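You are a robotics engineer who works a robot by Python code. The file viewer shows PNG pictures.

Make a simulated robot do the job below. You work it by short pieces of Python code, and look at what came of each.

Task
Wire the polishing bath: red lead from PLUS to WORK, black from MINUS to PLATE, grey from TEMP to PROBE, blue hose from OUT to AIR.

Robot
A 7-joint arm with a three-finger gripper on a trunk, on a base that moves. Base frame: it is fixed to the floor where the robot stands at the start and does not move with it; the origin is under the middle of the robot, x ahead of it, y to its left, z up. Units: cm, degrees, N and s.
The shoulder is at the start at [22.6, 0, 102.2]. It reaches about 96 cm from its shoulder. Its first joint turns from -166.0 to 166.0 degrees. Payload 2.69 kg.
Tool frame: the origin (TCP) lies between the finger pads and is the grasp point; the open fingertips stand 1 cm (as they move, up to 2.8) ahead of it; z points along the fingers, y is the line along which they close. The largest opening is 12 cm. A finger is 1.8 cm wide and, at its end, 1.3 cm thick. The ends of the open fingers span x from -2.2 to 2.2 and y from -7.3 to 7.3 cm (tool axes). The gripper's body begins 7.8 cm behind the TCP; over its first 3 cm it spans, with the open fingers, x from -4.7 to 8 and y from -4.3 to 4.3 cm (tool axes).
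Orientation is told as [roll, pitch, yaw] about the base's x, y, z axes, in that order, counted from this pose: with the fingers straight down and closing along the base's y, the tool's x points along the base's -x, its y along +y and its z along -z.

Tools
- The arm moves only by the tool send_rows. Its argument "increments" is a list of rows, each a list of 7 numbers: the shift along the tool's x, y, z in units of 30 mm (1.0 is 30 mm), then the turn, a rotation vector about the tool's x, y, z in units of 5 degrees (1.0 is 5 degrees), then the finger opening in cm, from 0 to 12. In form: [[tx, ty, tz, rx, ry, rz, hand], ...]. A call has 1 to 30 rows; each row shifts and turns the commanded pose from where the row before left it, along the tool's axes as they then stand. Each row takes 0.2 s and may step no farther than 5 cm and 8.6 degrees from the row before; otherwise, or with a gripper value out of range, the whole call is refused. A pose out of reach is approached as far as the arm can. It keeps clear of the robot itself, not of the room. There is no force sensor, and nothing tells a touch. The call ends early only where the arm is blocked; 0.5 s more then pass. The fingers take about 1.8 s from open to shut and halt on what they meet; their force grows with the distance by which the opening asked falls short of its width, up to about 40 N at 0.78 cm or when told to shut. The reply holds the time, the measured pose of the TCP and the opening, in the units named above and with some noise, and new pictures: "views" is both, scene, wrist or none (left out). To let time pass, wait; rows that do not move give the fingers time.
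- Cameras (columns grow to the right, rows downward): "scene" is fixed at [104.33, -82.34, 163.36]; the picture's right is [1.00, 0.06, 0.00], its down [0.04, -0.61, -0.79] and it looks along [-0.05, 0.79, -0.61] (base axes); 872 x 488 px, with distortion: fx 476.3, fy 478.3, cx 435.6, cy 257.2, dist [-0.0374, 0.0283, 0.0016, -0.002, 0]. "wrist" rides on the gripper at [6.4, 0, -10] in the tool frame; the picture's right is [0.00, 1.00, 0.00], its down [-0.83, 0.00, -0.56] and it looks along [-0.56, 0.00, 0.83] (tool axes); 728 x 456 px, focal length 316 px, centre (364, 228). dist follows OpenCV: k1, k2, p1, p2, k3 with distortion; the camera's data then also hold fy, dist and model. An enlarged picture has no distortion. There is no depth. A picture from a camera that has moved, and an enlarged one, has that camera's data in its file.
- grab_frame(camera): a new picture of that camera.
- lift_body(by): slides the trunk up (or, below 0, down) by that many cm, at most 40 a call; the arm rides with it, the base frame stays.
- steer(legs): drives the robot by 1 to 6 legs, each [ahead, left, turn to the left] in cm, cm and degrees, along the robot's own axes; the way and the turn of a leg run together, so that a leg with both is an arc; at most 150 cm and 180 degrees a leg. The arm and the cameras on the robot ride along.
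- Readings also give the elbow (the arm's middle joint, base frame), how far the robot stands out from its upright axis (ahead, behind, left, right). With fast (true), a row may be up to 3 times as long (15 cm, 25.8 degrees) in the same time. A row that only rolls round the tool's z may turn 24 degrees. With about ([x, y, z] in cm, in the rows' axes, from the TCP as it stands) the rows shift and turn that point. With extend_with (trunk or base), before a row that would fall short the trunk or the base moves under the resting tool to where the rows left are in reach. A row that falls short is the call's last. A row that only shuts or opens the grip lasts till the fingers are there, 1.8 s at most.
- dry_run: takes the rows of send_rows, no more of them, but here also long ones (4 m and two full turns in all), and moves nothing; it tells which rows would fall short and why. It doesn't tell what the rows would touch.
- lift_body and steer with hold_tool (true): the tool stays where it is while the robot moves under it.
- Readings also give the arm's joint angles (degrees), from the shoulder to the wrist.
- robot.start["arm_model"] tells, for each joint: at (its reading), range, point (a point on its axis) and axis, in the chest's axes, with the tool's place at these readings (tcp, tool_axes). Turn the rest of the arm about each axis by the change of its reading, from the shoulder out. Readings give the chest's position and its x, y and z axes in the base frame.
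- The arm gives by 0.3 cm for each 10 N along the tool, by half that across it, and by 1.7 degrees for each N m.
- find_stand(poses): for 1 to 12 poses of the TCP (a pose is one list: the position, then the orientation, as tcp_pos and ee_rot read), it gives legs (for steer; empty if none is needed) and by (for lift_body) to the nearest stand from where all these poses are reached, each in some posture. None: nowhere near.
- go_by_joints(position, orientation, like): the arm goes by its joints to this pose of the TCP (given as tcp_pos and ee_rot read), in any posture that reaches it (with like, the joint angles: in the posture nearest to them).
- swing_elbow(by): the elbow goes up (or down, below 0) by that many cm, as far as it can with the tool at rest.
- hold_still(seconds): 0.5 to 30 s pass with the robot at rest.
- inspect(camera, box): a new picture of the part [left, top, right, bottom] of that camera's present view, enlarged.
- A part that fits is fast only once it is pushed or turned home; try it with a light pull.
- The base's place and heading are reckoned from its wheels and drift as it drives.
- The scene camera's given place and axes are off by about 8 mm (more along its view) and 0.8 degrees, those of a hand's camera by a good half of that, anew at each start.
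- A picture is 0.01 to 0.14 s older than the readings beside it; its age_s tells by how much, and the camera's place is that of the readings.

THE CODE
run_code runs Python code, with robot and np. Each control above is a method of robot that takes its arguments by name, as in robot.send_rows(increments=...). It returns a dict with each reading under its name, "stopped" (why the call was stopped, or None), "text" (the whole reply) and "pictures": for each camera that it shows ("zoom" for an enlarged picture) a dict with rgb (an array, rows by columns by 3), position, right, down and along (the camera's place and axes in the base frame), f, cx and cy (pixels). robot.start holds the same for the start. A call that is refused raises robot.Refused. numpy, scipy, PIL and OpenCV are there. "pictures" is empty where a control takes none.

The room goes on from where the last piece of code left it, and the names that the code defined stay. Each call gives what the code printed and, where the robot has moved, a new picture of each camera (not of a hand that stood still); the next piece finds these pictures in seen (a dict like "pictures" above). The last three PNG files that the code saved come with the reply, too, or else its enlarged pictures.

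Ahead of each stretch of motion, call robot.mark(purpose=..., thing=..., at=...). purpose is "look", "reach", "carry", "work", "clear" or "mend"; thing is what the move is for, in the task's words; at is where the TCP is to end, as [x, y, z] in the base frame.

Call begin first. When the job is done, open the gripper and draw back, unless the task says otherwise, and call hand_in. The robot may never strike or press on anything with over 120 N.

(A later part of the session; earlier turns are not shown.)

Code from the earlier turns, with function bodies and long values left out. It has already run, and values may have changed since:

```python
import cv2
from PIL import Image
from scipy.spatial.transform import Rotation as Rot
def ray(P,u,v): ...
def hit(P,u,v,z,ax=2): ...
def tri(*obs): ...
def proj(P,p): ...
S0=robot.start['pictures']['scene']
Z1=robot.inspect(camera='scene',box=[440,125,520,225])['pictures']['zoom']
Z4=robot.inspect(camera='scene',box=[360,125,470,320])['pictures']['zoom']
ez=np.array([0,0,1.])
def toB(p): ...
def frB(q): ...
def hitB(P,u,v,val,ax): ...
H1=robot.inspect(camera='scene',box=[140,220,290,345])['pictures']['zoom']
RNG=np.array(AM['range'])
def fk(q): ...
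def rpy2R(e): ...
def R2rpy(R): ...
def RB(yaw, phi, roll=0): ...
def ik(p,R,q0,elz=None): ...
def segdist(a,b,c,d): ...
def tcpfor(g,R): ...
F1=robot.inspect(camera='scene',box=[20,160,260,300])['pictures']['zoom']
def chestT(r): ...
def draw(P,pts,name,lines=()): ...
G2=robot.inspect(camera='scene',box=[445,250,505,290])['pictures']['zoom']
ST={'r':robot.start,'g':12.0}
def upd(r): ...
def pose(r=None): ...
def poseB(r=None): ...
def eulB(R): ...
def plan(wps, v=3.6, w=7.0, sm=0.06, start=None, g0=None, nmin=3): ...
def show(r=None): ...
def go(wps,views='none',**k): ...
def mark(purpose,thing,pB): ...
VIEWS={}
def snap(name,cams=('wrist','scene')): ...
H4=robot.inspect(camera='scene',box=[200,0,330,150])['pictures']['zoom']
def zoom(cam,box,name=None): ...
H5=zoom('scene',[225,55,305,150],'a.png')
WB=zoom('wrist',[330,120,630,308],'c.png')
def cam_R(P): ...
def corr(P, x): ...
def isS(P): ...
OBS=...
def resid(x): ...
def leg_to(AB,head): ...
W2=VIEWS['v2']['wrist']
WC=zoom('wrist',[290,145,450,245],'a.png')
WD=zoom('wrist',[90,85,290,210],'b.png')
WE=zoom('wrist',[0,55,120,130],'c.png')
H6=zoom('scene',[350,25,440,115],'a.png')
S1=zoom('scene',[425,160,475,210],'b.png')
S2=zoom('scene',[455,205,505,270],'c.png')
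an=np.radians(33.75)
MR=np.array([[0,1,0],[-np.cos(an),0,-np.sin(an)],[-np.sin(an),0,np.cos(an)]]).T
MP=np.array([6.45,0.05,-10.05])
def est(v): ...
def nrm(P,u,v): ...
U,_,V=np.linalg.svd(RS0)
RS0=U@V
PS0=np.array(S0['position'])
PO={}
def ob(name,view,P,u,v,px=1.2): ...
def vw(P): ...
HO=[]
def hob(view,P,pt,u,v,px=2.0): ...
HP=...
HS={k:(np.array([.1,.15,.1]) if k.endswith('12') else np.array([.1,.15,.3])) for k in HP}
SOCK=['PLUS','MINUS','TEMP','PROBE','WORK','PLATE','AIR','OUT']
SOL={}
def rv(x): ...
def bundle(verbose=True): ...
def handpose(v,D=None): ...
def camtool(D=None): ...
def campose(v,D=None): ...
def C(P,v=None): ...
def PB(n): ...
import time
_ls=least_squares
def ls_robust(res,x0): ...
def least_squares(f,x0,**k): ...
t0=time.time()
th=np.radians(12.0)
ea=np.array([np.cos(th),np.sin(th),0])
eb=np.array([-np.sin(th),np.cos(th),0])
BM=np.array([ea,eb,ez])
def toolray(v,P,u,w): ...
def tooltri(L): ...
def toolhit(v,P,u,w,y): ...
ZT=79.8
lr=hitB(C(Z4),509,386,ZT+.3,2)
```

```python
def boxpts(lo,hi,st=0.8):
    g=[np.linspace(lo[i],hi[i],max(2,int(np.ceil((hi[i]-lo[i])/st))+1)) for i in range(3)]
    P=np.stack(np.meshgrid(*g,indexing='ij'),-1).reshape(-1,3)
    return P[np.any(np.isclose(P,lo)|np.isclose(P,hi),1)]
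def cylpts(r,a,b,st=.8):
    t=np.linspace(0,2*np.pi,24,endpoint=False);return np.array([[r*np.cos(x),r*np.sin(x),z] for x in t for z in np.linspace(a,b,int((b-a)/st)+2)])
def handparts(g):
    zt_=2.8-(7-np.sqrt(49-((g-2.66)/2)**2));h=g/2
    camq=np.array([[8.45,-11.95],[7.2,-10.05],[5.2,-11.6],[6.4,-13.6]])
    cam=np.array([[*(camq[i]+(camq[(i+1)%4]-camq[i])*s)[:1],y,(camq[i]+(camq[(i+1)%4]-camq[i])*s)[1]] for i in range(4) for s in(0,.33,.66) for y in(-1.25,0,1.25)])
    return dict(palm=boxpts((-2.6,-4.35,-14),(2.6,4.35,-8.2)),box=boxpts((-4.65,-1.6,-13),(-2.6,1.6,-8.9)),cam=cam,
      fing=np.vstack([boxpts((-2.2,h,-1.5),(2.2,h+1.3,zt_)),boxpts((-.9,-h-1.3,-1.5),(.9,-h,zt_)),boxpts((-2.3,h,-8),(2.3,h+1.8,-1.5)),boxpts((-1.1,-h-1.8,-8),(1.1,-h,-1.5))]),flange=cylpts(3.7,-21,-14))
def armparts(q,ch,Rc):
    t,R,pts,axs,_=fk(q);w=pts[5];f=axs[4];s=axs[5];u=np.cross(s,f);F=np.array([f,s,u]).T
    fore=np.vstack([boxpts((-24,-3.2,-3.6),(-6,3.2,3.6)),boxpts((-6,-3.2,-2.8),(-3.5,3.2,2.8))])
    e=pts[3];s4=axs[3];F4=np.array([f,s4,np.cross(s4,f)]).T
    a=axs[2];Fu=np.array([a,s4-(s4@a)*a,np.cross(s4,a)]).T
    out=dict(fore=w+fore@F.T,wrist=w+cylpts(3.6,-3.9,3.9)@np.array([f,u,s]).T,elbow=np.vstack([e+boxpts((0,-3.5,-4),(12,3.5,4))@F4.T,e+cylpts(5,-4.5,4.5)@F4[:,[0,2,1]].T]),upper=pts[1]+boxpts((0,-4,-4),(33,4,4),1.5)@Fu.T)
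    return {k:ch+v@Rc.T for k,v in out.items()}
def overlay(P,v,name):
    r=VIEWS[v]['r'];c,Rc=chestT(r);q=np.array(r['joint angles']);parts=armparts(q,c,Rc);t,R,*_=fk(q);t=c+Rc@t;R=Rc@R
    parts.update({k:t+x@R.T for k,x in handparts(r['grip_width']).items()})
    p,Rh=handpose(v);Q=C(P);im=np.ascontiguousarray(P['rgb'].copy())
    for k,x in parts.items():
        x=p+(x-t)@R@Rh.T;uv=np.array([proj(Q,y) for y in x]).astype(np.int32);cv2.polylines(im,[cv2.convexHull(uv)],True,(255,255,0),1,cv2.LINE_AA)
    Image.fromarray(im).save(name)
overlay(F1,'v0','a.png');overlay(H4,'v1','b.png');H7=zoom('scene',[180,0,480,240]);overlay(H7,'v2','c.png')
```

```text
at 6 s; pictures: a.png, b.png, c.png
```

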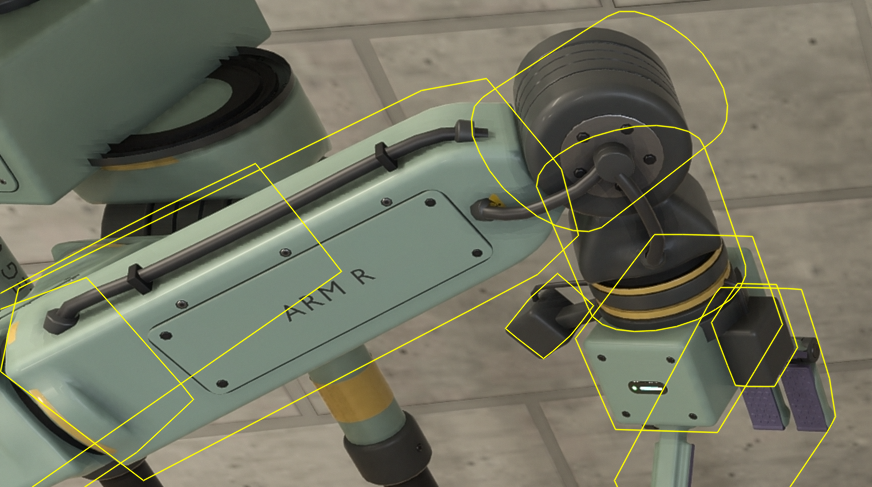

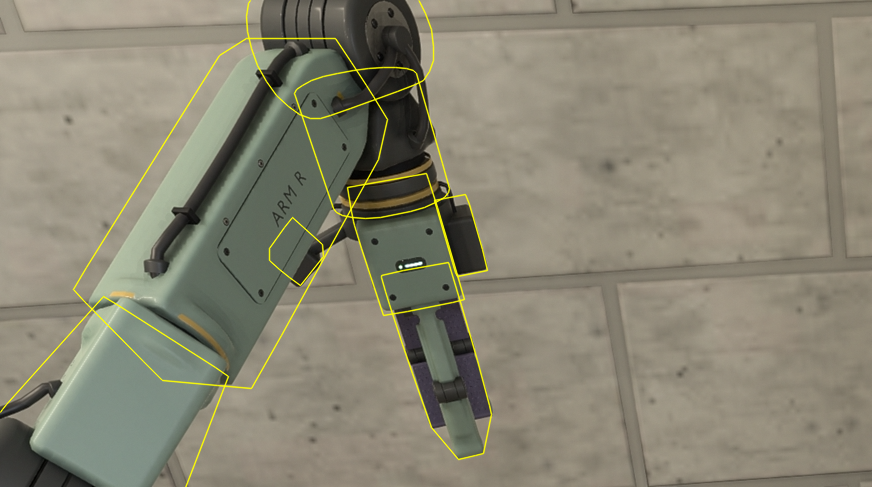

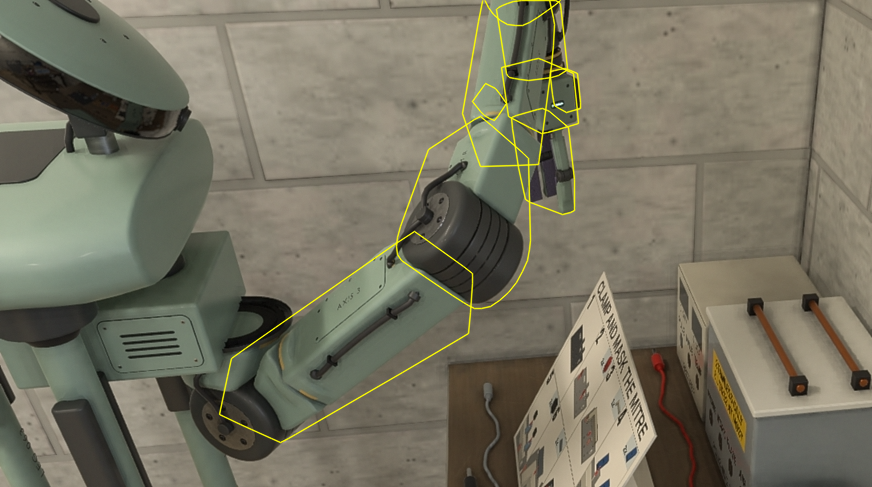

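```python
FORE=np.vstack([boxpts((-24,-2.9,-3.2),(-5.5,2.9,3.2)),boxpts((-5.5,-2.9,-2.5),(-3,2.9,2.5))]);WR=cylpts(3.1,-3.1,3.1)
ELB=boxpts((0,-3.2,-3.6),(12,3.2,3.6),1.2);ELC=cylpts(4.5,-4.2,4.2,1.5);UPP=boxpts((0,-4,-4),(33,4,4),2)
def armparts(q,ch,Rc):
    t,R,pts,axs,_=fk(q);w=pts[5];f=axs[4];s=axs[5];u=np.cross(s,f);F=np.array([f,s,u]).T
    e=pts[3];s4=axs[3];F4=np.array([f,s4,np.cross(s4,f)]).T
    a=axs[2];Fu=np.array([a,s4-(s4@a)*a,np.cross(s4,a)]).T
    out=dict(fore=w+FORE@F.T,wrist=w+WR@np.array([f,u,s]),elbow=np.vstack([e+ELB@F4.T,e+ELC@F4[:,[0,2,1]].T]),upper=pts[1]+UPP@Fu.T)
    return {k:ch+v@Rc.T for k,v in out.items()}
def sdbox(P,lo,hi):
    lo=np.array(lo);hi=np.array(hi);q=np.abs(P-(lo+hi)/2)-(hi-lo)/2
    return np.linalg.norm(np.maximum(q,0),axis=1)+np.minimum(q.max(1),0)
def sdprism(P,poly,b0,b1):
    poly=np.array(poly,float);X=P[:,[0,2]];d=np.full(len(P),1e9);ins=np.ones(len(P),bool)
    for i in range(len(poly)):
        a=poly[i];e=poly[(i+1)%len(poly)]-a;t=np.clip((X-a)@e/(e@e),0,1);d=np.minimum(d,np.linalg.norm(X-a-t[:,None]*e,axis=1))
        ins&=(e[0]*(X[:,1]-a[1])-e[1]*(X[:,0]-a[0]))>=0
    d=np.where(ins,-d,d);b=np.abs(P[:,1]-(b0+b1)/2)-(b1-b0)/2
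    return np.hypot(np.maximum(d,0),np.maximum(b,0))+np.minimum(np.maximum(d,b),0)
ENV=dict(board=lambda P:sdprism(P,[(84.0,80),(84.5,79.8),(99.5,106.2),(99.0,106.5)],-17.9,24.4),
 leg=lambda P:sdprism(P,[(85,80),(102.15,80),(96.6,101.4)],-9.3,15.8),
 bath=lambda P:sdbox(P,(113.4,-5.8,79.8),(134,22,100.2)),lid=lambda P:sdbox(P,(113.05,-6.2,99.2),(134,22.4,100.3)),
 rods=lambda P:sdbox(P,(117.5,-5,100),(130,21,103.5)),
 rect=lambda P:sdbox(P,(113.4,24.3,79.8),(134,46.6,97.2)),pump=lambda P:sdbox(P,(113.4,-18.8,79.8),(126.6,-8.4,89.8)),
 wallL=lambda P:50.2-P[:,1],wallB=lambda P:135.0-P[:,0],bench=lambda P:sdbox(P,(73.4,-120,70),(135,50,ZT)))
ST['shift']=np.zeros(3)
_hp={}
def clear(p,R,g,q=None,plug=None,thr=2.0,ch=None):
    g=round(g,1)
    if g not in _hp:_hp[g]=handparts(g)
    parts={k:p+x@R.T for k,x in _hp[g].items()}
    if plug is not None: parts['pin']=p+np.array(plug)@R.T
    if q is not None:
        c,Rc=ch or chestT(ST['r']);parts.update(armparts(q,BM@c,BM@Rc))
    out={}
    for k,x in parts.items():
        for e,f in ENV.items():
            d=f(x-ST['shift']).min()
            if d<thr:out[k+'-'+e]=round(float(d),2)
    return out
def track(q,p,R,ch=None,up=False):
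    c,Rc=ch or chestT(ST['r']);c=BM@c;Rc=BM@Rc;p=Rc.T@(p-c);R=Rc.T@R;q=q.copy()
    for it in range(40):
        t,Rq,pts,axs,_=fk(q);e=np.r_[p-t,20*Rot.from_matrix(R@Rq.T).as_rotvec()]
        J=np.vstack([np.cross(axs,t-pts).T,20*axs.T]);free=np.ones(7,bool)
        if up and q[1]<123.9 and it<30 and q[2]>-146:
            n=np.linalg.svd(J)[2][-1]
            if abs(n[1])>.03:q+=n*np.sign(n[1])*min(3,(124-q[1])/abs(n[1]));q=np.clip(q,RNG[:,0],RNG[:,1]);t,Rq,pts,axs,_=fk(q);e=np.r_[p-t,20*Rot.from_matrix(R@Rq.T).as_rotvec()];J=np.vstack([np.cross(axs,t-pts).T,20*axs.T])
        elif np.linalg.norm(e)<.01:break
        for _k in range(3):
            Jf=J*free;dq=np.degrees(Jf.T@np.linalg.solve(Jf@Jf.T+.05*np.eye(6),e))
            bad=((q+dq>RNG[:,1]+.4)|(q+dq<RNG[:,0]-.4))&free
            if not bad.any():break
            free&=~bad
        q=np.clip(q+np.clip(dq,-10,10),RNG[:,0]-.4,RNG[:,1]+.4)
    return q,np.linalg.norm(e)
def check(wps,plug=None,up=False,thr=2.0,q=None,dry=True,ch=None,**k):
    rows,out=plan(wps,**k);q=np.array(ST['r']['joint angles']) if q is None else q;worst={};emax=0
    for i,(p,R,g) in enumerate(out):
        q,e=track(q,p,R,up=up,ch=ch);emax=max(emax,e)
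        for kk,d in clear(p,R,g,q,plug,thr,ch).items():
            if kk not in worst or d<worst[kk][0]:worst[kk]=(d,i)
    c,Rc=ch or chestT(ST['r'])
    print(len(rows),'rows; err',round(emax,2),'q',q.round(),'elbow',toB(c+Rc@fk(q)[2][3]),worst)
    if dry and 'start' not in k: print(robot.dry_run(increments=rows[:30])['text'])
    return q
show()
def gpose(front,yaw,phi,d=2.3,roll=0,h=None):
    # TCP pose for a plug lying on the bench with its front face centre at `front`
    R=RB(yaw,phi,roll);ax=np.array([np.cos(np.radians(yaw)),np.sin(np.radians(yaw)),0]);f=np.radians(phi)
    z=ZT+(0.1 if h is None else h)+2.2*np.sin(f)+2.8*np.cos(f);g=np.array(front,float)-d*ax
    zg=(z-g[2])/-R[2,2];return g-zg*R[:,2],R
pg,Rg=gpose((108.8,44.56,80.7),90,13);print(pg)
pa=pg+[-1.2,-0.5,10]
w=[((104,38,108),RB(70,10),4.2),(pa,Rg,3.8)]
q=check(w);q=check(w+[(pg,Rg,3.8)]);q=check(w+[(pg,Rg,3.8)],up=True)
```

```text
t 5.7 tcpB [ 92.22  24.85 118.91] yaw,phi,roll [24.72  4.    0.3 ] grip 5.14 q [26.2, 124.2, -60.5, 84.2, 122.4, -114.9, 51.3] elbowB [ 81.42  -5.61 123.89] chestB [ 44.02   3.55 102.14] stopped None
[108.8   41.7   83.12]
13 rows; err 0.0 q [  4.  97. -77.  67.  97. -92. -24.] elbow [ 89.79   5.73 107.09] {'fore-board': (0.47, 12), 'elbow-board': (0.87, 12)}
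every row is in reach
16 rows; err 0.01 q [  4.  89. -82.  67.  92. -85. -26.] elbow [ 90.14   5.68 102.02] {'fore-board': (-0.28, 13), 'elbow-board': (-0.28, 15), 'palm-rect': (0.25, 15), 'fing-rect': (0.9, 15), 'elbow-leg': (-0.64, 15), 'fore-leg': (0.24, 15), 'fing-bench': (0.12, 15), 'flange-rect': (0.9, 15)}
every row is in reach
16 rows; err 0.01 q [ -12.  123. -147.   67.  160.  -55.  -48.] elbow [ 84.63  12.88 119.12] {'palm-rect': (0.25, 15), 'fing-rect': (0.9, 15), 'fing-bench': (0.12, 15), 'flange-rect': (0.9, 15)}
every row is in reach
at 6 s; pictures: scene, wrist
```

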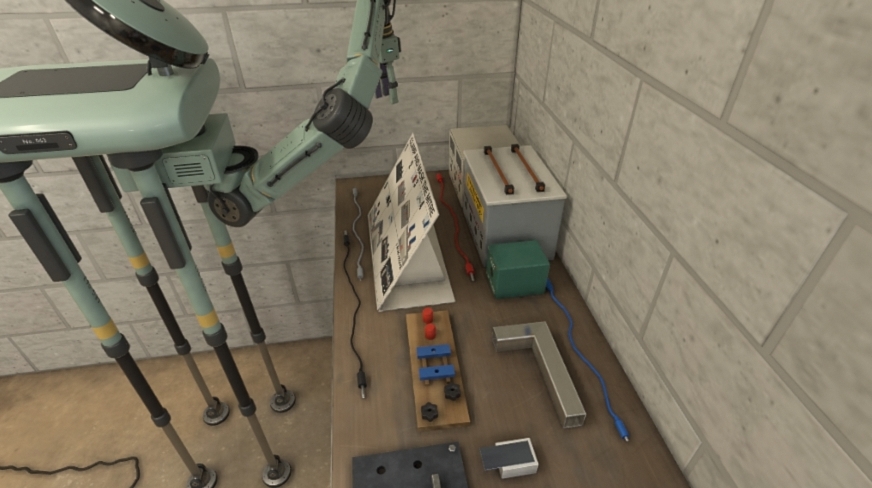

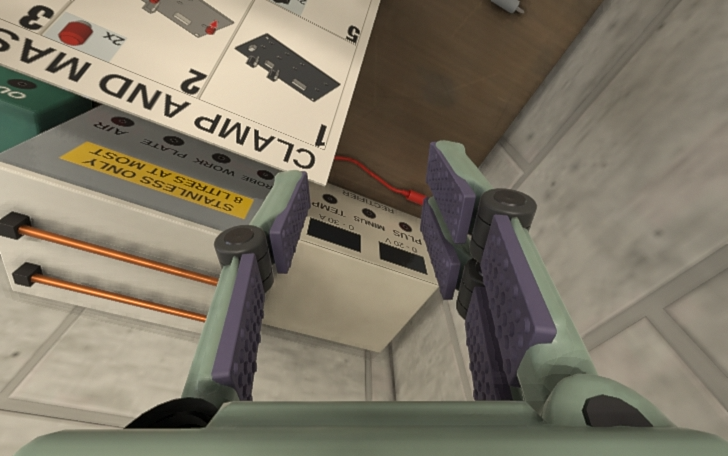

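```python
w=[((106.5,40.5,101),RB(80,12),4.2)]
qp=check(w,thr=5)
mark('reach','red lead',pg)
go(w);snap('v3');VIEWS['v3']['est']=est(VIEWS['v3']);VIEWS['v3']['stand']=1
print(ST['r']['text'])
```

```text
10 rows; err 0.0 q [  3. 104. -75.  65.  99. -98. -13.] elbow [ 88.84   6.16 111.62] {'fing-board': (4.6, 3), 'fing-rect': (3.54, 9)}
every row is in reach
t 8.3 tcpB [106.96  40.16 100.85] yaw,phi,roll [80.08 12.2  -0.1 ] grip 4.18 q [3.1, 103.3, -74.2, 64.7, 98.7, -98.1, -13.7] elbowB [ 88.96   6.04 111.38] chestB [ 43.92   3.57 102.04] stopped None
time: 8.3
tcp_pos: [96.27, 61.52, 100.85]
ee_rot: [-0.1, -12.2, 92.1]
grip_width: 4.18
joint angles: [3.1, 103.3, -74.2, 64.7, 98.7, -98.1, -13.7]
elbow: [85.76, 24.4, 111.38]
joints allow a turn about the tool's z of: [190.0, -150.0]
trunk travel left (down, up): [-59.9, 1.4]
robot x, y, heading: [30.14, 9.83, 13.1]
stands out: [80.5, 30.6, 38.6, 30.6]
chest position: [42.22, 12.62, 102.04]
chest axes: [[0.9735, 0.2288, 0.0], [-0.2288, 0.9735, 0.0], [0.0, 0.0, 1.0]]
at 8 s; pictures: scene, wrist
```

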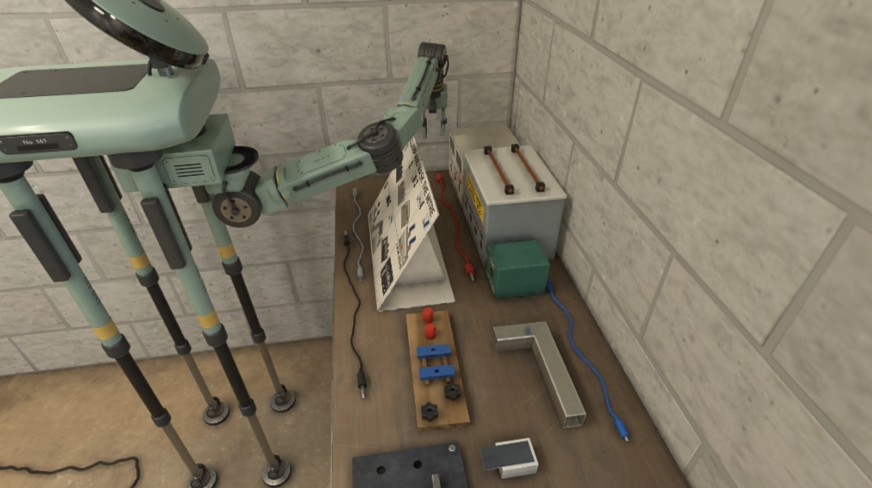

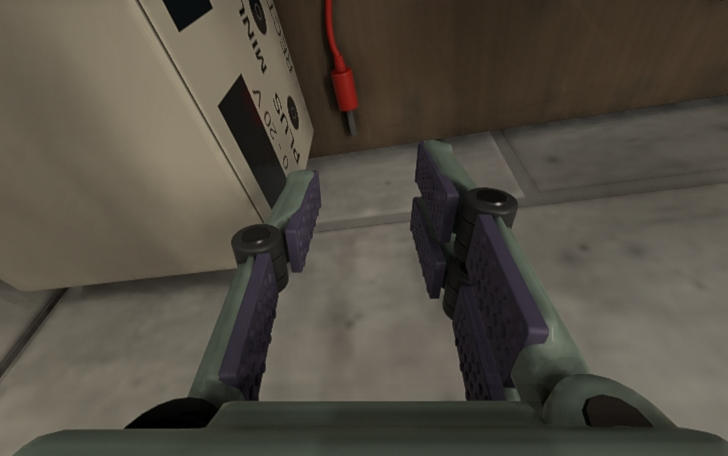

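```python
print(toB(VIEWS['v3']['est'][0]),toB(VIEWS['v2']['est'][0]),eulB(BM@VIEWS['v2']['est'][1]))
A3=zoom('wrist',[230,0,430,150],'a.png')
p,R=poseB();qu,_=track(np.array(ST['r']['joint angles']),p,R,up=True);print(qu)
qu,_=track(qu,p,R,up=True);print(qu)
q=check([(pg+[-.5,0,8],Rg,3.8),(pg,Rg,3.8)],q=qu,dry=False,thr=3)
def ipose(sock,gap,phi,d=2.3,zg=2.45,yaw=0):
    R=RB(yaw,phi);g=np.array(sock)-[gap+d,0,0];return g-zg*R[:,2],R
pi0,Ri=ipose(PB('PLUS'),3.6,13);pi1,_=ipose(PB('PLUS'),0,13)
q=check([(pg+[-1,0,3],Rg,1.8),(pi0,Ri,1.8),(pi1,Ri,1.8)],q=q,start=(pg,Rg),g0=1.8,thr=3)
pg1,Rg1=gpose((108.8,-8.5,80.7),-90,13)
w=[(pi1+[-1,0,5],RB(0,8),3.8),((108,28,93),RB(-60,8),3.8),((108.2,10,92),RB(-90,13),3.8),(pg1+[-.3,1,6],Rg1,3.8),(pg1,Rg1,3.8)]
q1=check(w,q=q,start=(pi1,Ri),g0=3.8,thr=3)
q1=check(w,q=q,start=(pi1,Ri),g0=3.8,thr=3,up=True)
```

```text
[106.87  40.16 100.79] [ 92.3   24.77 118.81] [24.79  3.98  0.27]
[   2.64  123.99 -107.96   64.33  132.57  -79.37  -22.88]
[   2.64  123.99 -107.96   64.33  132.57  -79.37  -22.88]
7 rows; err 0.01 q [   1.  109. -114.   67.  125.  -66.  -32.] elbow [ 88.37   7.26 112.49] {'fing-rect': (0.9, 6), 'palm-rect': (0.25, 6), 'fore-board': (0.25, 6), 'fing-bench': (0.12, 6), 'flange-rect': (0.9, 6), 'elbow-board': (2.34, 6)}
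17 rows; err 0.0 q [ -13.  120. -132.   64.  126.  -66.   62.] elbow [ 84.58  14.06 118.24] {'palm-rect': (0.57, 0), 'fing-rect': (0.07, 16), 'fing-bench': (1.05, 0), 'flange-rect': (1.32, 0), 'fore-board': (0.85, 0), 'box-rect': (0.31, 16)}
23 rows; err 0.0 q [  47.  118. -114.   92.  109.  -76.  128.] elbow [ 78.94 -17.08 117.75] {'palm-rect': (2.2, 0), 'box-rect': (0.92, 0), 'fing-rect': (0.38, 0), 'palm-lid': (0.08, 20), 'box-lid': (2.83, 20), 'fing-bath': (0.9, 22), 'fing-lid': (1.03, 17), 'palm-board': (2.97, 12), 'palm-bath': (0.25, 22), 'flange-bath': (0.9, 22), 'flange-lid': (0.55, 22), 'fing-pump': (1.24, 22), 'fore-board': (-0.18, 22), 'fing-bench': (0.12, 22), 'palm-pump': (2.82, 22)}
23 rows; err 0.0 q [  43.  124. -122.   92.  116.  -70.  125.] elbow [ 78.92 -14.62 120.6 ] {'palm-rect': (2.2, 0), 'box-rect': (0.92, 0), 'fing-rect': (0.38, 0), 'palm-lid': (0.08, 20), 'box-lid': (2.83, 20), 'fing-bath': (0.9, 22), 'fing-lid': (1.03, 17), 'palm-board': (2.97, 12), 'palm-bath': (0.25, 22), 'flange-bath': (0.9, 22), 'flange-lid': (0.55, 22), 'fing-pump': (1.24, 22), 'fore-board': (0.47, 22), 'fing-bench': (0.12, 22), 'palm-pump': (2.82, 22)}
at 8 s; pictures: a.png
```

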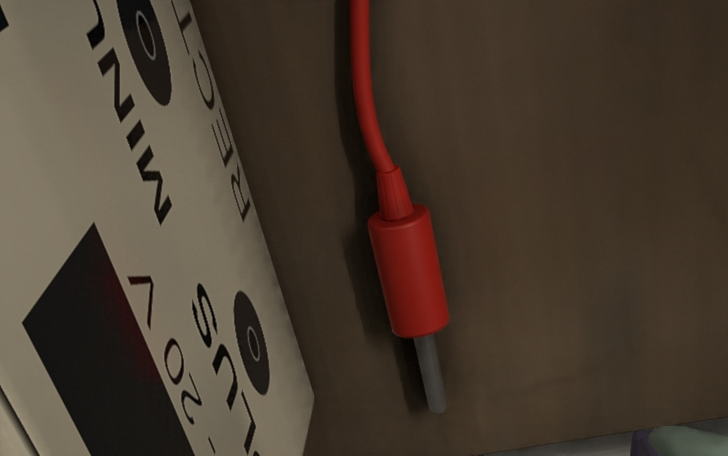

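```python
def addview(name):
    v=snap(name);v['est']=est(v);v['stand']=ST['stand'];return v
ob('PLUS','v3',A3,253,342,1);ob('MINUS','v3',A3,146,35,1.5);ob('red2rel','v3',A3,388,170,2.5);ob('red2tip','v3',A3,437,409,2.5);ob('red2tip','S',S1,314,116,3)
bundle()
for n in('PLUS','MINUS','red2rel','red2tip'):print(n,PB(n))
for n,(u,v) in dict(tip=(437,409),fl=(393,331),fr=(449,322),bl=(368,226),br=(430,215)).items():print(n,hitB(C(A3),u,v,80.7,2))
def qup(p,R,q=None,ch=None):
    q=np.array(ST['r']['joint angles']) if q is None else q
    for i in range(3):q,e=track(q,np.array(p,float),R,up=True,ch=ch)
    return q
def jcheck(q1,g=None,q0=None,plug=None,thr=3,n=15,verbose=True):
    q0=np.array(ST['r']['joint angles']) if q0 is None else q0;c,Rc=chestT(ST['r']);worst={};path=[]
    for i,s in enumerate(np.linspace(0,1,n)):
        q=q0+s*(q1-q0);t,R,*_=fk(q);p=BM@(c+Rc@t);R=BM@Rc@R;path.append(np.r_[p,eulB(R)])
        for k,d in clear(p,R,g or ST['g'],q,plug,thr).items():
            if k not in worst or d<worst[k][0]:worst[k]=(d,i)
    if verbose:print(np.array(path)[::2].round(1))
    print(q1.round(1),worst)
pa=pg+[-1.6,-1.2,8.5];qa=qup(pa,Rg);jcheck(qa)
q=check([(pg+[0,0,4],Rg,3.8),(pg,Rg,3.8)],q=qa,start=(pa,Rg),thr=3)
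q=check([(pg+[-1,0,3],Rg,1.8),(pi0,Ri,1.8),(pi1,Ri,1.8)],q=q,start=(pg,Rg),g0=1.8,thr=3)
```

```text
S [-0.91  0.06  0.49  0.83  0.2   1.03] W [-0.12  0.15  0.11 -0.3  -0.02 -0.23] [(('st', 0, 1), array([-0.08,  0.11,  0.08]))] rms 0.32 out []
PLUS [113.32  42.49  84.78]
MINUS [113.33  35.46  84.78]
red2rel [109.31  40.19  80.68]
red2tip [109.4   47.65  80.45]
tip [109.37  47.52  80.7 ]
fl [110.2   44.68  80.7 ]
fr [108.44  44.69  80.7 ]
bl [110.21  41.52  80.7 ]
br [108.4   41.53  80.7 ]
[[106.8  40.2 100.7  80.1  12.   -0.1]
 [105.7  41.6  99.2  84.4  11.5  -0. ]
 [105.   42.5  97.7  87.7  11.1   0.3]
 [104.6  42.9  96.1  90.1  10.9   0.8]
 [104.5  42.9  94.6  91.4  11.    1.1]
 [105.   42.5  93.3  91.8  11.4   1.2]
 [105.9  41.7  92.3  91.3  12.1   0.9]
 [107.2  40.5  91.6  90.   13.   -0. ]]
[  -0.2  124.  -123.4   69.7  142.7  -66.   -37.6] {'fing-rect': (2.3, 14), 'palm-rect': (2.6, 14)}
4 rows; err 0.0 q [  -3.  116. -127.   67.  139.  -60.  -38.] elbow [ 86.92   9.3  115.78] {'palm-rect': (0.25, 2), 'fing-rect': (0.9, 2), 'fing-bench': (0.12, 3), 'flange-rect': (0.9, 3), 'fore-board': (1.63, 3)}
17 rows; err 0.0 q [ -13.  120. -132.   64.  126.  -66.   62.] elbow [ 84.59  14.05 118.22] {'palm-rect': (0.57, 0), 'fing-rect': (0.07, 16), 'fing-bench': (1.05, 0), 'flange-rect': (1.32, 0), 'fore-board': (2.33, 0), 'box-rect': (0.31, 16)}
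at 8 s; pictures: none, as the robot has not moved
```

```python
def goj(p,R,q):
    r=upd(robot.go_by_joints(position=[float(x) for x in frB(p)],orientation=[float(x) for x in R2rpy(BM.T@R)],like=[float(x) for x in q]))
    ST['cmd']=(np.array(p,float),R);show();return r
r=goj(pa,Rg,qa);print(r['text'])
v=addview('v4');print(toB(v['est'][0]),pa)
A4=zoom('wrist',[230,20,480,200],'a.png')
```

```text
t 10.2 tcpB [107.24  40.48  91.55] yaw,phi,roll [90.09 13.2   0.39] grip 4.18 q [2.5, 119.8, -115.6, 69.6, 135.1, -68.8, -34.2] elbowB [ 85.61   6.26 118.54] chestB [ 44.01   3.54 102.25] stopped None
time: 10.2
tcp_pos: [96.48, 61.89, 91.55]
ee_rot: [0.4, -13.2, 102.0]
grip_width: 4.18
joint angles: [2.5, 119.8, -115.6, 69.6, 135.1, -68.8, -34.2]
elbow: [82.44, 23.92, 118.54]
trunk travel left (down, up): [-59.9, 1.4]
robot x, y, heading: [30.14, 9.83, 13.1]
stands out: [81.7, 30.6, 38.4, 30.6]
chest position: [42.31, 12.61, 102.25]
chest axes: [[0.9735, 0.2289, 0.0], [-0.2289, 0.9735, 0.0], [0.0, 0.0, 1.0]]
[107.25  40.54  91.6 ] [107.2   40.5   91.62]
at 10 s; pictures: scene, wrist, a.png
```

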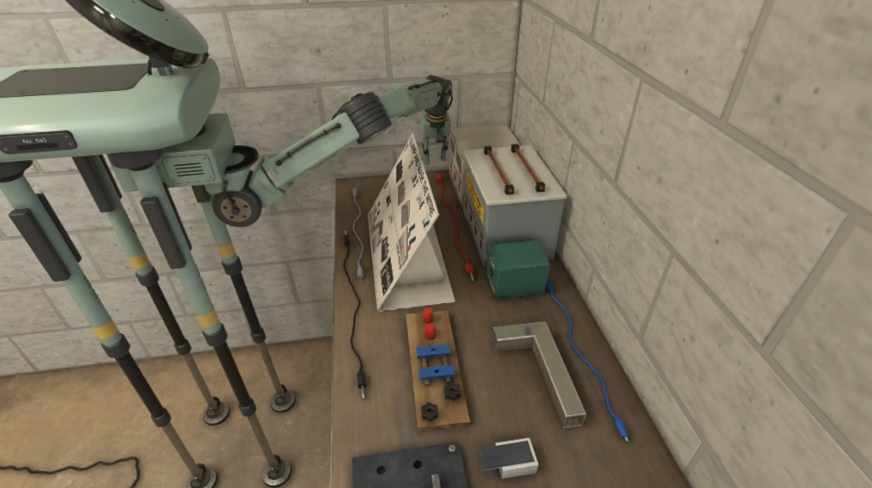

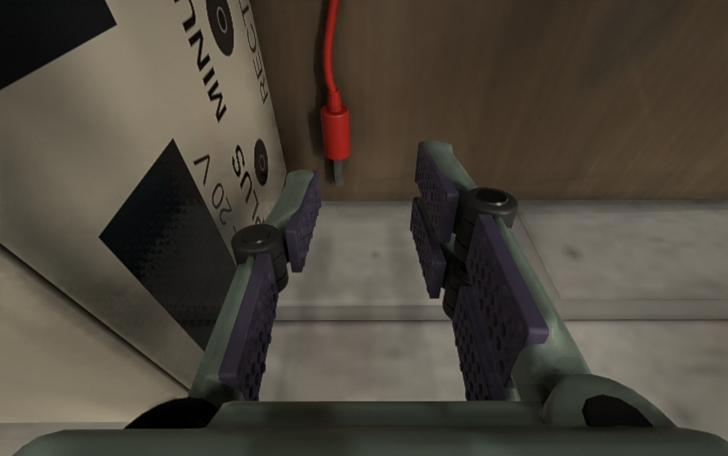

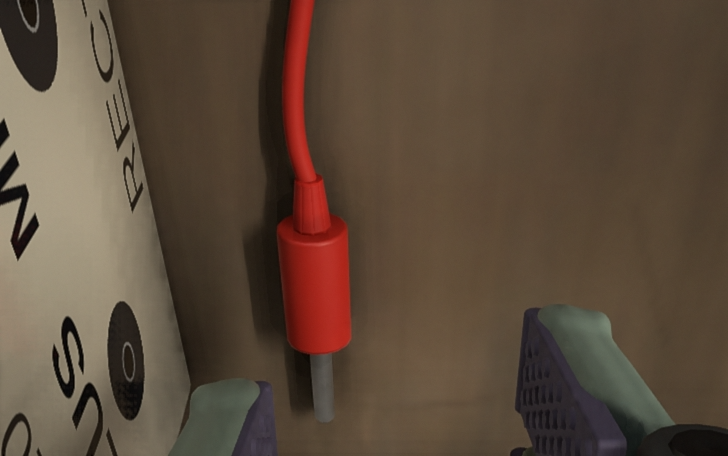

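```python
ob('PLUS','v4',A4,128,361,1);ob('red2rel','v4',A4,309,178,2.5);ob('red2tip','v4',A4,324,417,2.5)
B4=zoom('wrist',[180,0,300,75],'c.png')
bundle()
for n in('PLUS','MINUS','red2rel','red2tip'):print(n,PB(n))
def toolcam(P):
    a,b=camtool();Q=dict(P);Q['position']=a;Q['right'],Q['down'],Q['along']=b.T;return Q
def ztip(g): return 2.8-(7-np.sqrt(49-((g-2.66)/2)**2))
def fingerlines(g):
    h=g/2;z=ztip(g);L=[]
    for x0,x1,y in((.4,2.2,h),(-2.2,-.4,h),(-.9,.9,-h)):
        c=[np.array(v) for v in((x0,y,-1),(x0,y,z),(x1,y,z),(x1,y,-1))];L+=[(c[i],c[i+1]) for i in range(3)]
    return L
F4=zoom('wrist',[280,125,470,245]);draw(toolcam(F4),[],'b.png',fingerlines(4.18))
def circ(c,ax,r,n=32):
    ax=ax/np.linalg.norm(ax);u=np.cross(ax,[0.01,0.3,1.]);u/=np.linalg.norm(u);w=np.cross(ax,u);t=np.linspace(0,2*np.pi,n+1)
    return c+r*(np.cos(t)[:,None]*u+np.sin(t)[:,None]*w)
DIM=dict(red=(0.9,3.15,0.29,2.95),black=(0.9,3.15,0.29,2.95),grey=(0.8,3.0,0.22,1.6),blue=(0.78,3.15,0.25,1.0))
def plugdraw(Q,front,ax,dim,name):
    r,L,rp,Lp=dim;ax=np.array(ax,float);ax/=np.linalg.norm(ax);im=np.ascontiguousarray(Q['rgb'].copy())
    for a,b,rr in((front-L*ax,front,r),(front,front+Lp*ax,rp)):
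        pts=np.vstack([circ(a,ax,rr),circ(b,ax,rr)]);uv=(np.array([proj(Q,x) for x in pts])*16).astype(np.int32)
        cv2.polylines(im,[cv2.convexHull(uv)],True,(0,255,255),1,cv2.LINE_AA,4)
    Image.fromarray(im).save(name)
for n,(u,v) in dict(fl=(288,343),fr=(352,341),bl=(277,232),br=(348,229)).items():print(n,hitB(C(A4),u,v,80.68,2))
plugdraw(C(A4),frB([109.3,44.68,80.68]),eb,DIM['red'],'a.png')
pg,Rg=gpose((108.75,44.68,80.68),90,13)
q=check([(pg+[0,0,4],Rg,3.8),(pg,Rg,3.8)],thr=3)
```

```text
S [-0.85  0.02  0.52  0.86  0.27  1.19] W [-0.19  0.14  0.12 -0.28 -0.1  -0.22] [(('st', 0, 1), array([-0.06,  0.14,  0.09]))] rms 0.32 out []
PLUS [113.25  42.45  84.86]
MINUS [113.25  35.44  84.86]
red2rel [109.25  40.14  80.77]
red2tip [109.32  47.57  80.59]
fl [110.16  44.83  80.68]
fr [108.35  44.77  80.68]
bl [110.15  41.52  80.68]
br [108.35  41.44  80.68]
4 rows; err 0.0 q [  -1.  112. -120.   67.  131.  -63.  -34.] elbow [ 87.85   8.16 114.23] {'palm-rect': (0.3, 2), 'fing-rect': (0.95, 2), 'fing-bench': (0.12, 3), 'flange-rect': (0.95, 3), 'fore-board': (0.93, 3)}
every row is in reach
at 10 s; pictures: scene, wrist, c.png, b.png, a.png
```

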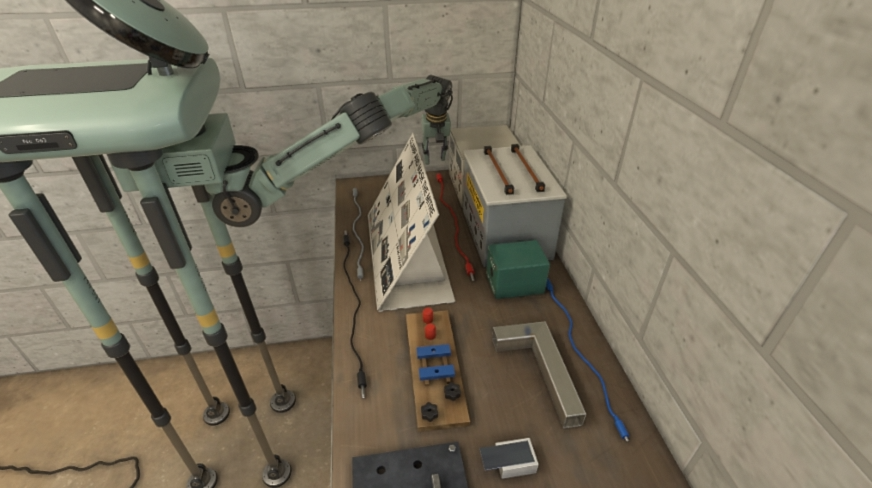

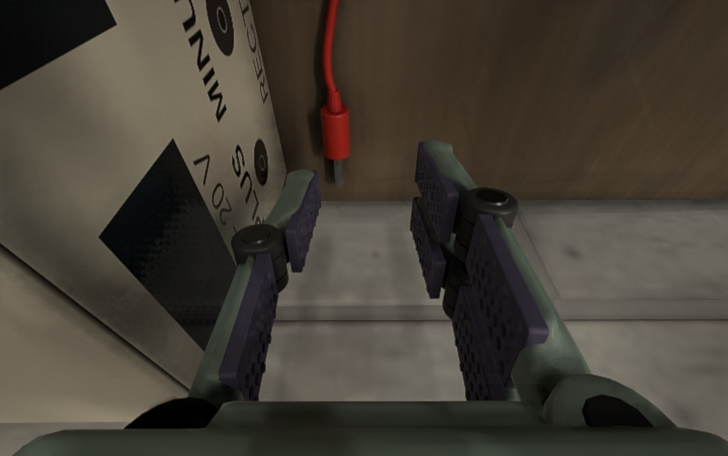

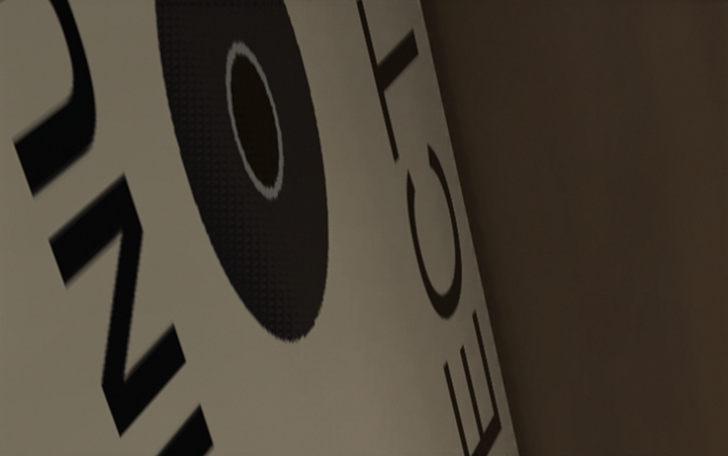

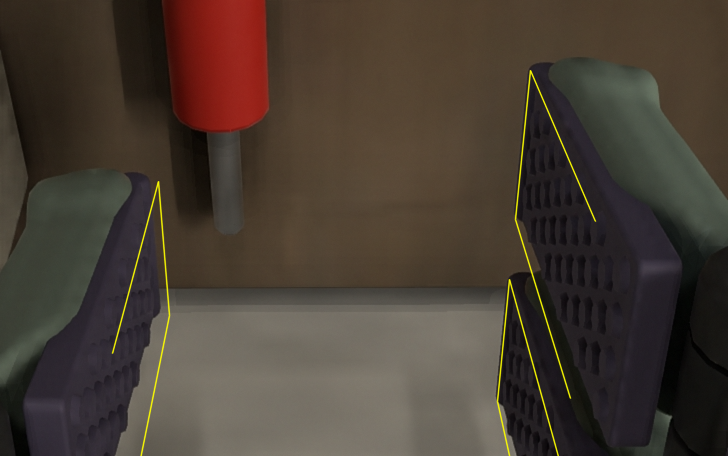

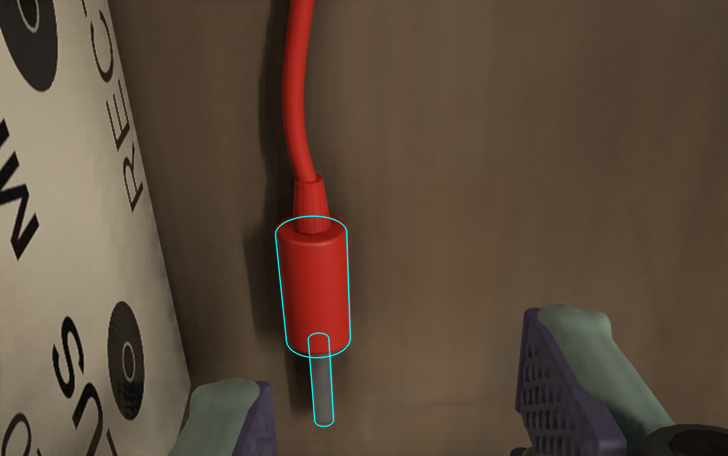

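```python
pg,Rg=gpose((108.7,44.6,80.72),90,13,roll=-0.5,h=0.15);print(pg)
go([(pg+[-.1,0,3.5],Rg,4.0),(pg,Rg,3.9)],start=ST['cmd'],v=2.2)
v=addview('v5');print(toB(v['est'][0]),eulB(BM@v['est'][1]))
A5=zoom('wrist',[270,110,480,270],'a.png')
B5=zoom('scene',[400,120,480,200],'b.png')
```

```text
[108.68  41.73  83.17]
t 11.6 tcpB [108.65  41.81  83.41] yaw,phi,roll [90.11 13.1  -0.39] grip 3.94 q [1.5, 108.2, -111.6, 67.5, 122.1, -66.7, -31.0] elbowB [ 88.54   7.04 112.18] chestB [ 43.94   3.46 101.9 ] stopped None
[108.68  41.83  83.32] [90.19 13.12 -0.42]
at 12 s; pictures: scene, wrist, a.png, b.png
```

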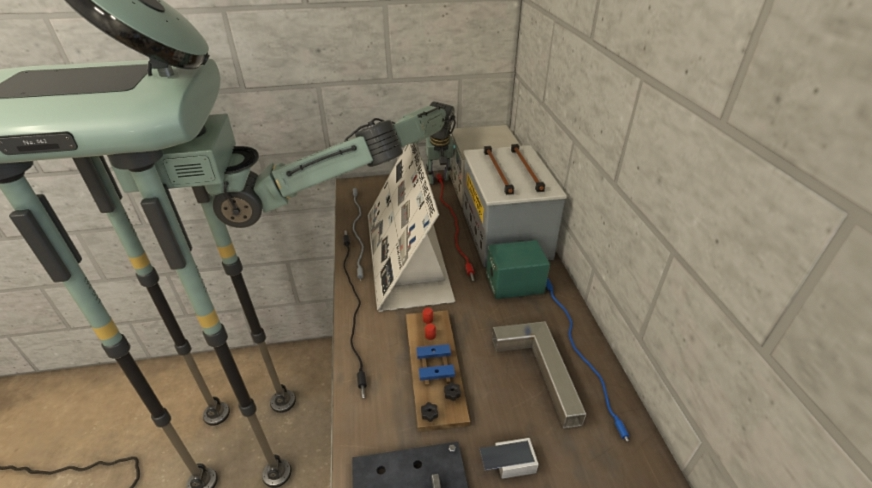

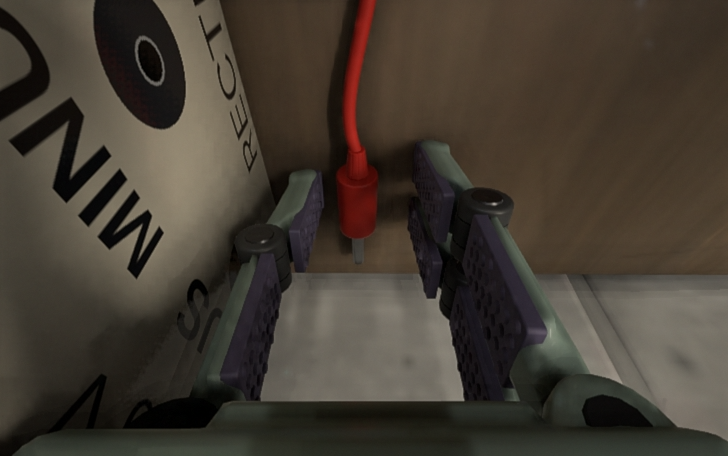

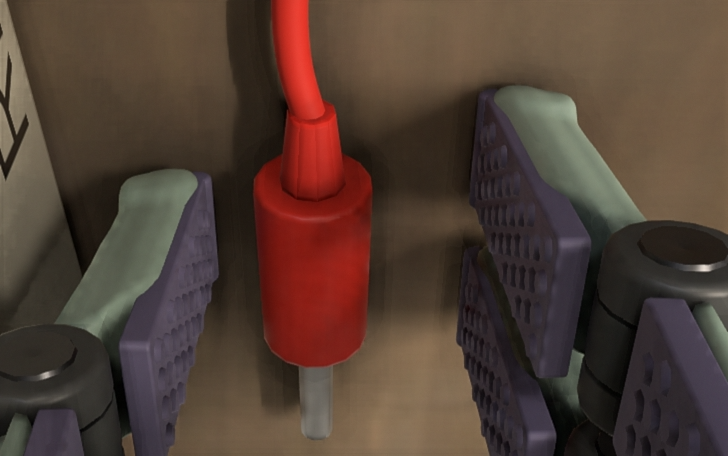

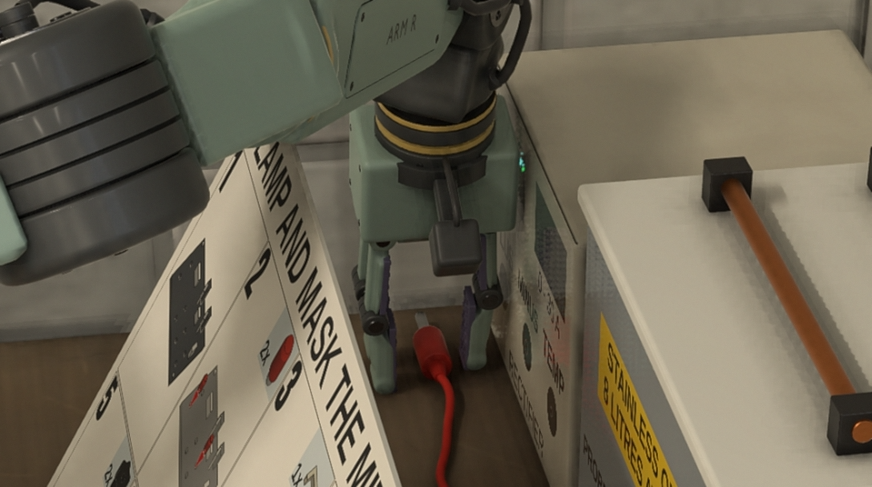

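```python
def now(plug=None,thr=2.5):
    p,R=poseB();print(clear(p,R,ST['r']['grip_width'],np.array(ST['r']['joint angles']),plug,thr))
now()
Z4b=zoom('scene',[360,125,470,320])
def shiftof(a,b,box):
    l,t,r_,bt=box;A=cv2.cvtColor(a['rgb'][t:bt,l:r_],cv2.COLOR_RGB2GRAY).astype(np.float32);B=cv2.cvtColor(b['rgb'][t:bt,l:r_],cv2.COLOR_RGB2GRAY).astype(np.float32)
    return np.round(cv2.phaseCorrelate(A.copy(),B.copy())[0],2)
print(shiftof(Z4,Z4b,(420,170,500,300)),shiftof(Z4,Z4b,(330,380,540,470)))
ob('MINUS','v5',VIEWS['v5']['wrist'],150,61,0.8);ob('MINUS','v4',B4,255,120,1.5);ob('red2rel','v5',A5,311,113,3);ob('red2tip','v5',A5,316,432,3)
bundle()
for n in('PLUS','MINUS','red2rel','red2tip'):print(n,PB(n))
def plugfit(P,pts,dim,x0,tool=True):
    pass
Q=toolcam(A5)
for n,(u,v) in dict(rl=(254,189),rr=(372,189),fl=(264,340),fr=(366,340)).items():
    o,d=ray(Q,u,v);print(n,d)
def widthpt(Q,a,b,r):
    o,d1=ray(Q,*a);_,d2=ray(Q,*b);ang=np.arccos(d1@d2)/2;m=(d1+d2)/np.linalg.norm(d1+d2);return o+m*r/np.sin(ang)
a=widthpt(Q,(254,189),(372,189),.9);b=widthpt(Q,(264,340),(366,340),.9);print(a,b,np.linalg.norm(a-b))
p,R=handpose('v5');print(toB(p+R@a),toB(p+R@b),R.T@(SOL[('p','red2rel')]-p))
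overlay(B5,'v5','a.png')
```

```text
{'palm-rect': 0.44, 'fing-rect': 1.01, 'fing-bench': 0.39, 'flange-rect': 1.14, 'fore-board': -0.02, 'elbow-board': 1.86}
[-0.02  0.49] [-0.01  0.01]
S [-0.79 -0.02  0.57  0.91  0.37  1.35] W [-0.17  0.13  0.15 -0.26 -0.12 -0.19] [(('st', 0, 1), array([-0.05,  0.2 ,  0.09]))] rms 0.33 out []
PLUS [113.18  42.41  84.91]
MINUS [113.18  35.43  84.91]
red2rel [109.19  40.1   80.85]
red2tip [109.23  47.38  80.87]
rl [-0.42 -0.08  0.91]
rr [-0.42  0.05  0.91]
fl [-0.56 -0.07  0.83]
fr [-0.56  0.04  0.83]
[ 0.83 -0.47  2.56] [-2.3  -0.48  3.05] 3.16466606665871
[109.19  41.61  80.62] [109.19  44.76  80.85] [ 2.24 -0.47  1.99]
at 12 s; pictures: a.png
```

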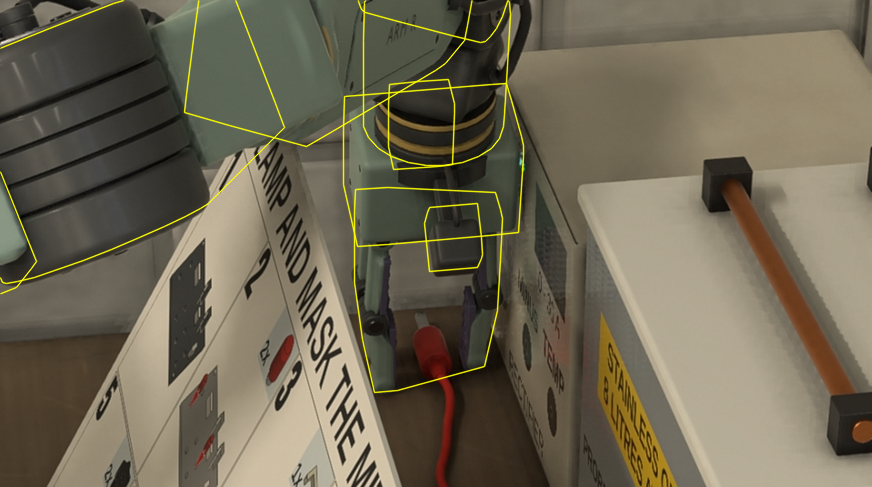

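```python
r=upd(robot.swing_elbow(by=7));show();print(r['text']);now()
v=addview('v6');print(toB(v['est'][0]),eulB(BM@v['est'][1]))
A6=zoom('wrist',[270,110,480,270],'a.png')
print(shiftof(A5,A6,(240,90,390,450)))
Z4b=zoom('scene',[360,125,470,320]);print(shiftof(Z4,Z4b,(420,170,500,300)),shiftof(Z4,Z4b,(330,380,540,470)))
```

```text
t 13.1 tcpB [108.65  41.78  83.41] yaw,phi,roll [90.13 13.2  -0.29] grip 3.94 q [-11.6, 122.9, -146.1, 67.5, 159.1, -54.7, -47.7] elbowB [ 84.81  12.63 119.16] chestB [ 43.94   3.46 101.89] stopped None
time: 13.1
tcp_pos: [97.59, 63.46, 83.41]
ee_rot: [-0.3, -13.2, 102.2]
grip_width: 3.94
joint angles: [-11.6, 122.9, -146.1, 67.5, 159.1, -54.7, -47.7]
elbow: [80.33, 29.99, 119.16]
trunk travel left (down, up): [-59.9, 1.4]
robot x, y, heading: [30.14, 9.83, 13.1]
stands out: [83.3, 30.6, 39.7, 30.6]
chest position: [42.26, 12.52, 101.89]
chest axes: [[0.9734, 0.229, 0.0001], [-0.229, 0.9734, 0.0001], [-0.0001, -0.0002, 1.0]]
{'palm-rect': 0.43, 'fing-rect': 1.0, 'fing-bench': 0.39, 'flange-rect': 1.11}
[108.66  41.8   83.3 ] [90.21 13.16 -0.34]
[0.37 0.96]
[-0.02  0.5 ] [-0.01  0.01]
at 13 s; pictures: scene, wrist, a.png
```

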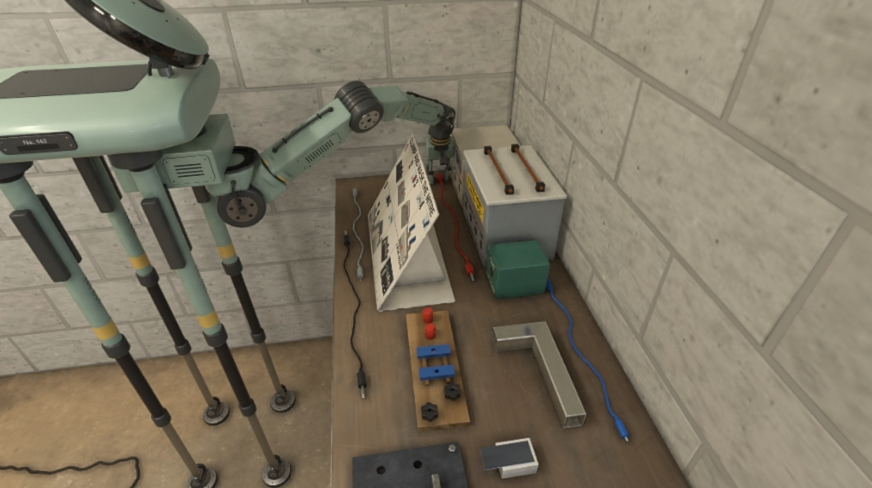

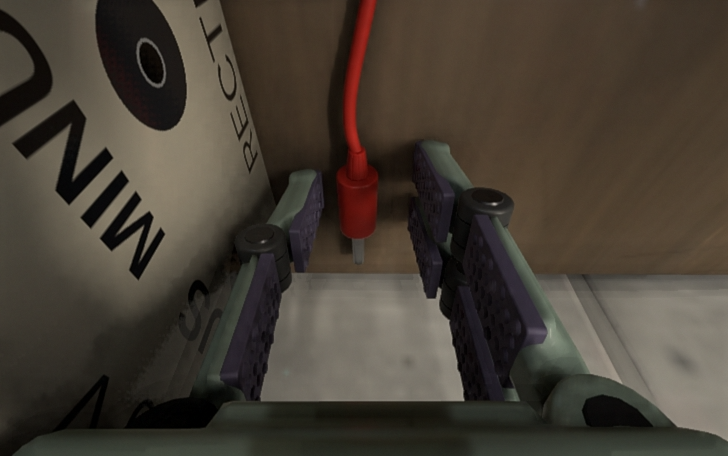

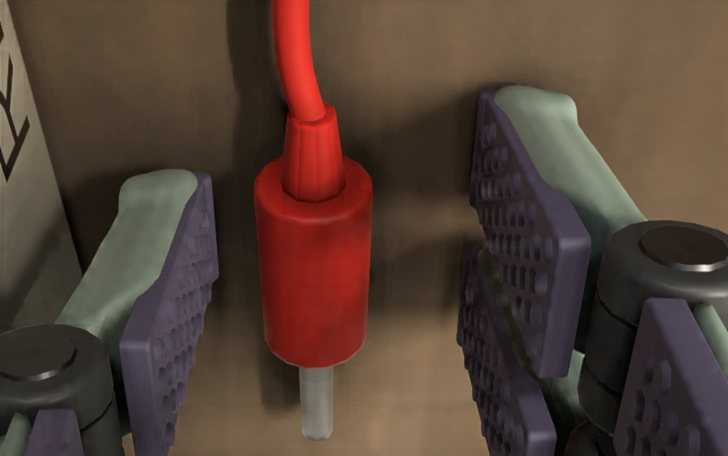

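```python
def rel(dB=(0,0,0),g=None,n=1):
    p,R=ST['cmd'];g=ST['g'] if g is None else g
    return [list(map(float,R.T@np.array(dB,float)/3/n))+[0,0,0,g] for i in range(n)]
def send(rows,dB=(0,0,0)):
    r=upd(robot.send_rows(increments=rows,views='none'));ST['g']=rows[-1][-1];ST['cmd']=(ST['cmd'][0]+np.array(dB,float),ST['cmd'][1]);show()
    if r['stopped']:print(r['text'])
    return r
send(rel((0,0,-.15),3.2)+rel(g=2.4)+rel(g=1.7)+rel(g=0),(0,0,-.15));now()
v=addview('v7');print(toB(v['est'][0]),ST['cmd'][0])
A7=zoom('wrist',[270,110,480,270],'a.png')
```

```text
t 14.7 tcpB [108.62  41.89  83.28] yaw,phi,roll [89.91 13.   -0.39] grip 1.8 q [-10.8, 122.4, -144.6, 67.9, 157.1, -54.5, -46.4] elbowB [ 84.7   12.43 118.87] chestB [ 43.82   3.55 102.35] stopped None
{'palm-rect': 0.48, 'fing-rect': 2.09, 'fing-bench': 0.25, 'flange-rect': 1.17}
[108.6   41.86  83.23] [108.68  41.73  83.02]
at 15 s; pictures: scene, wrist, a.png
```

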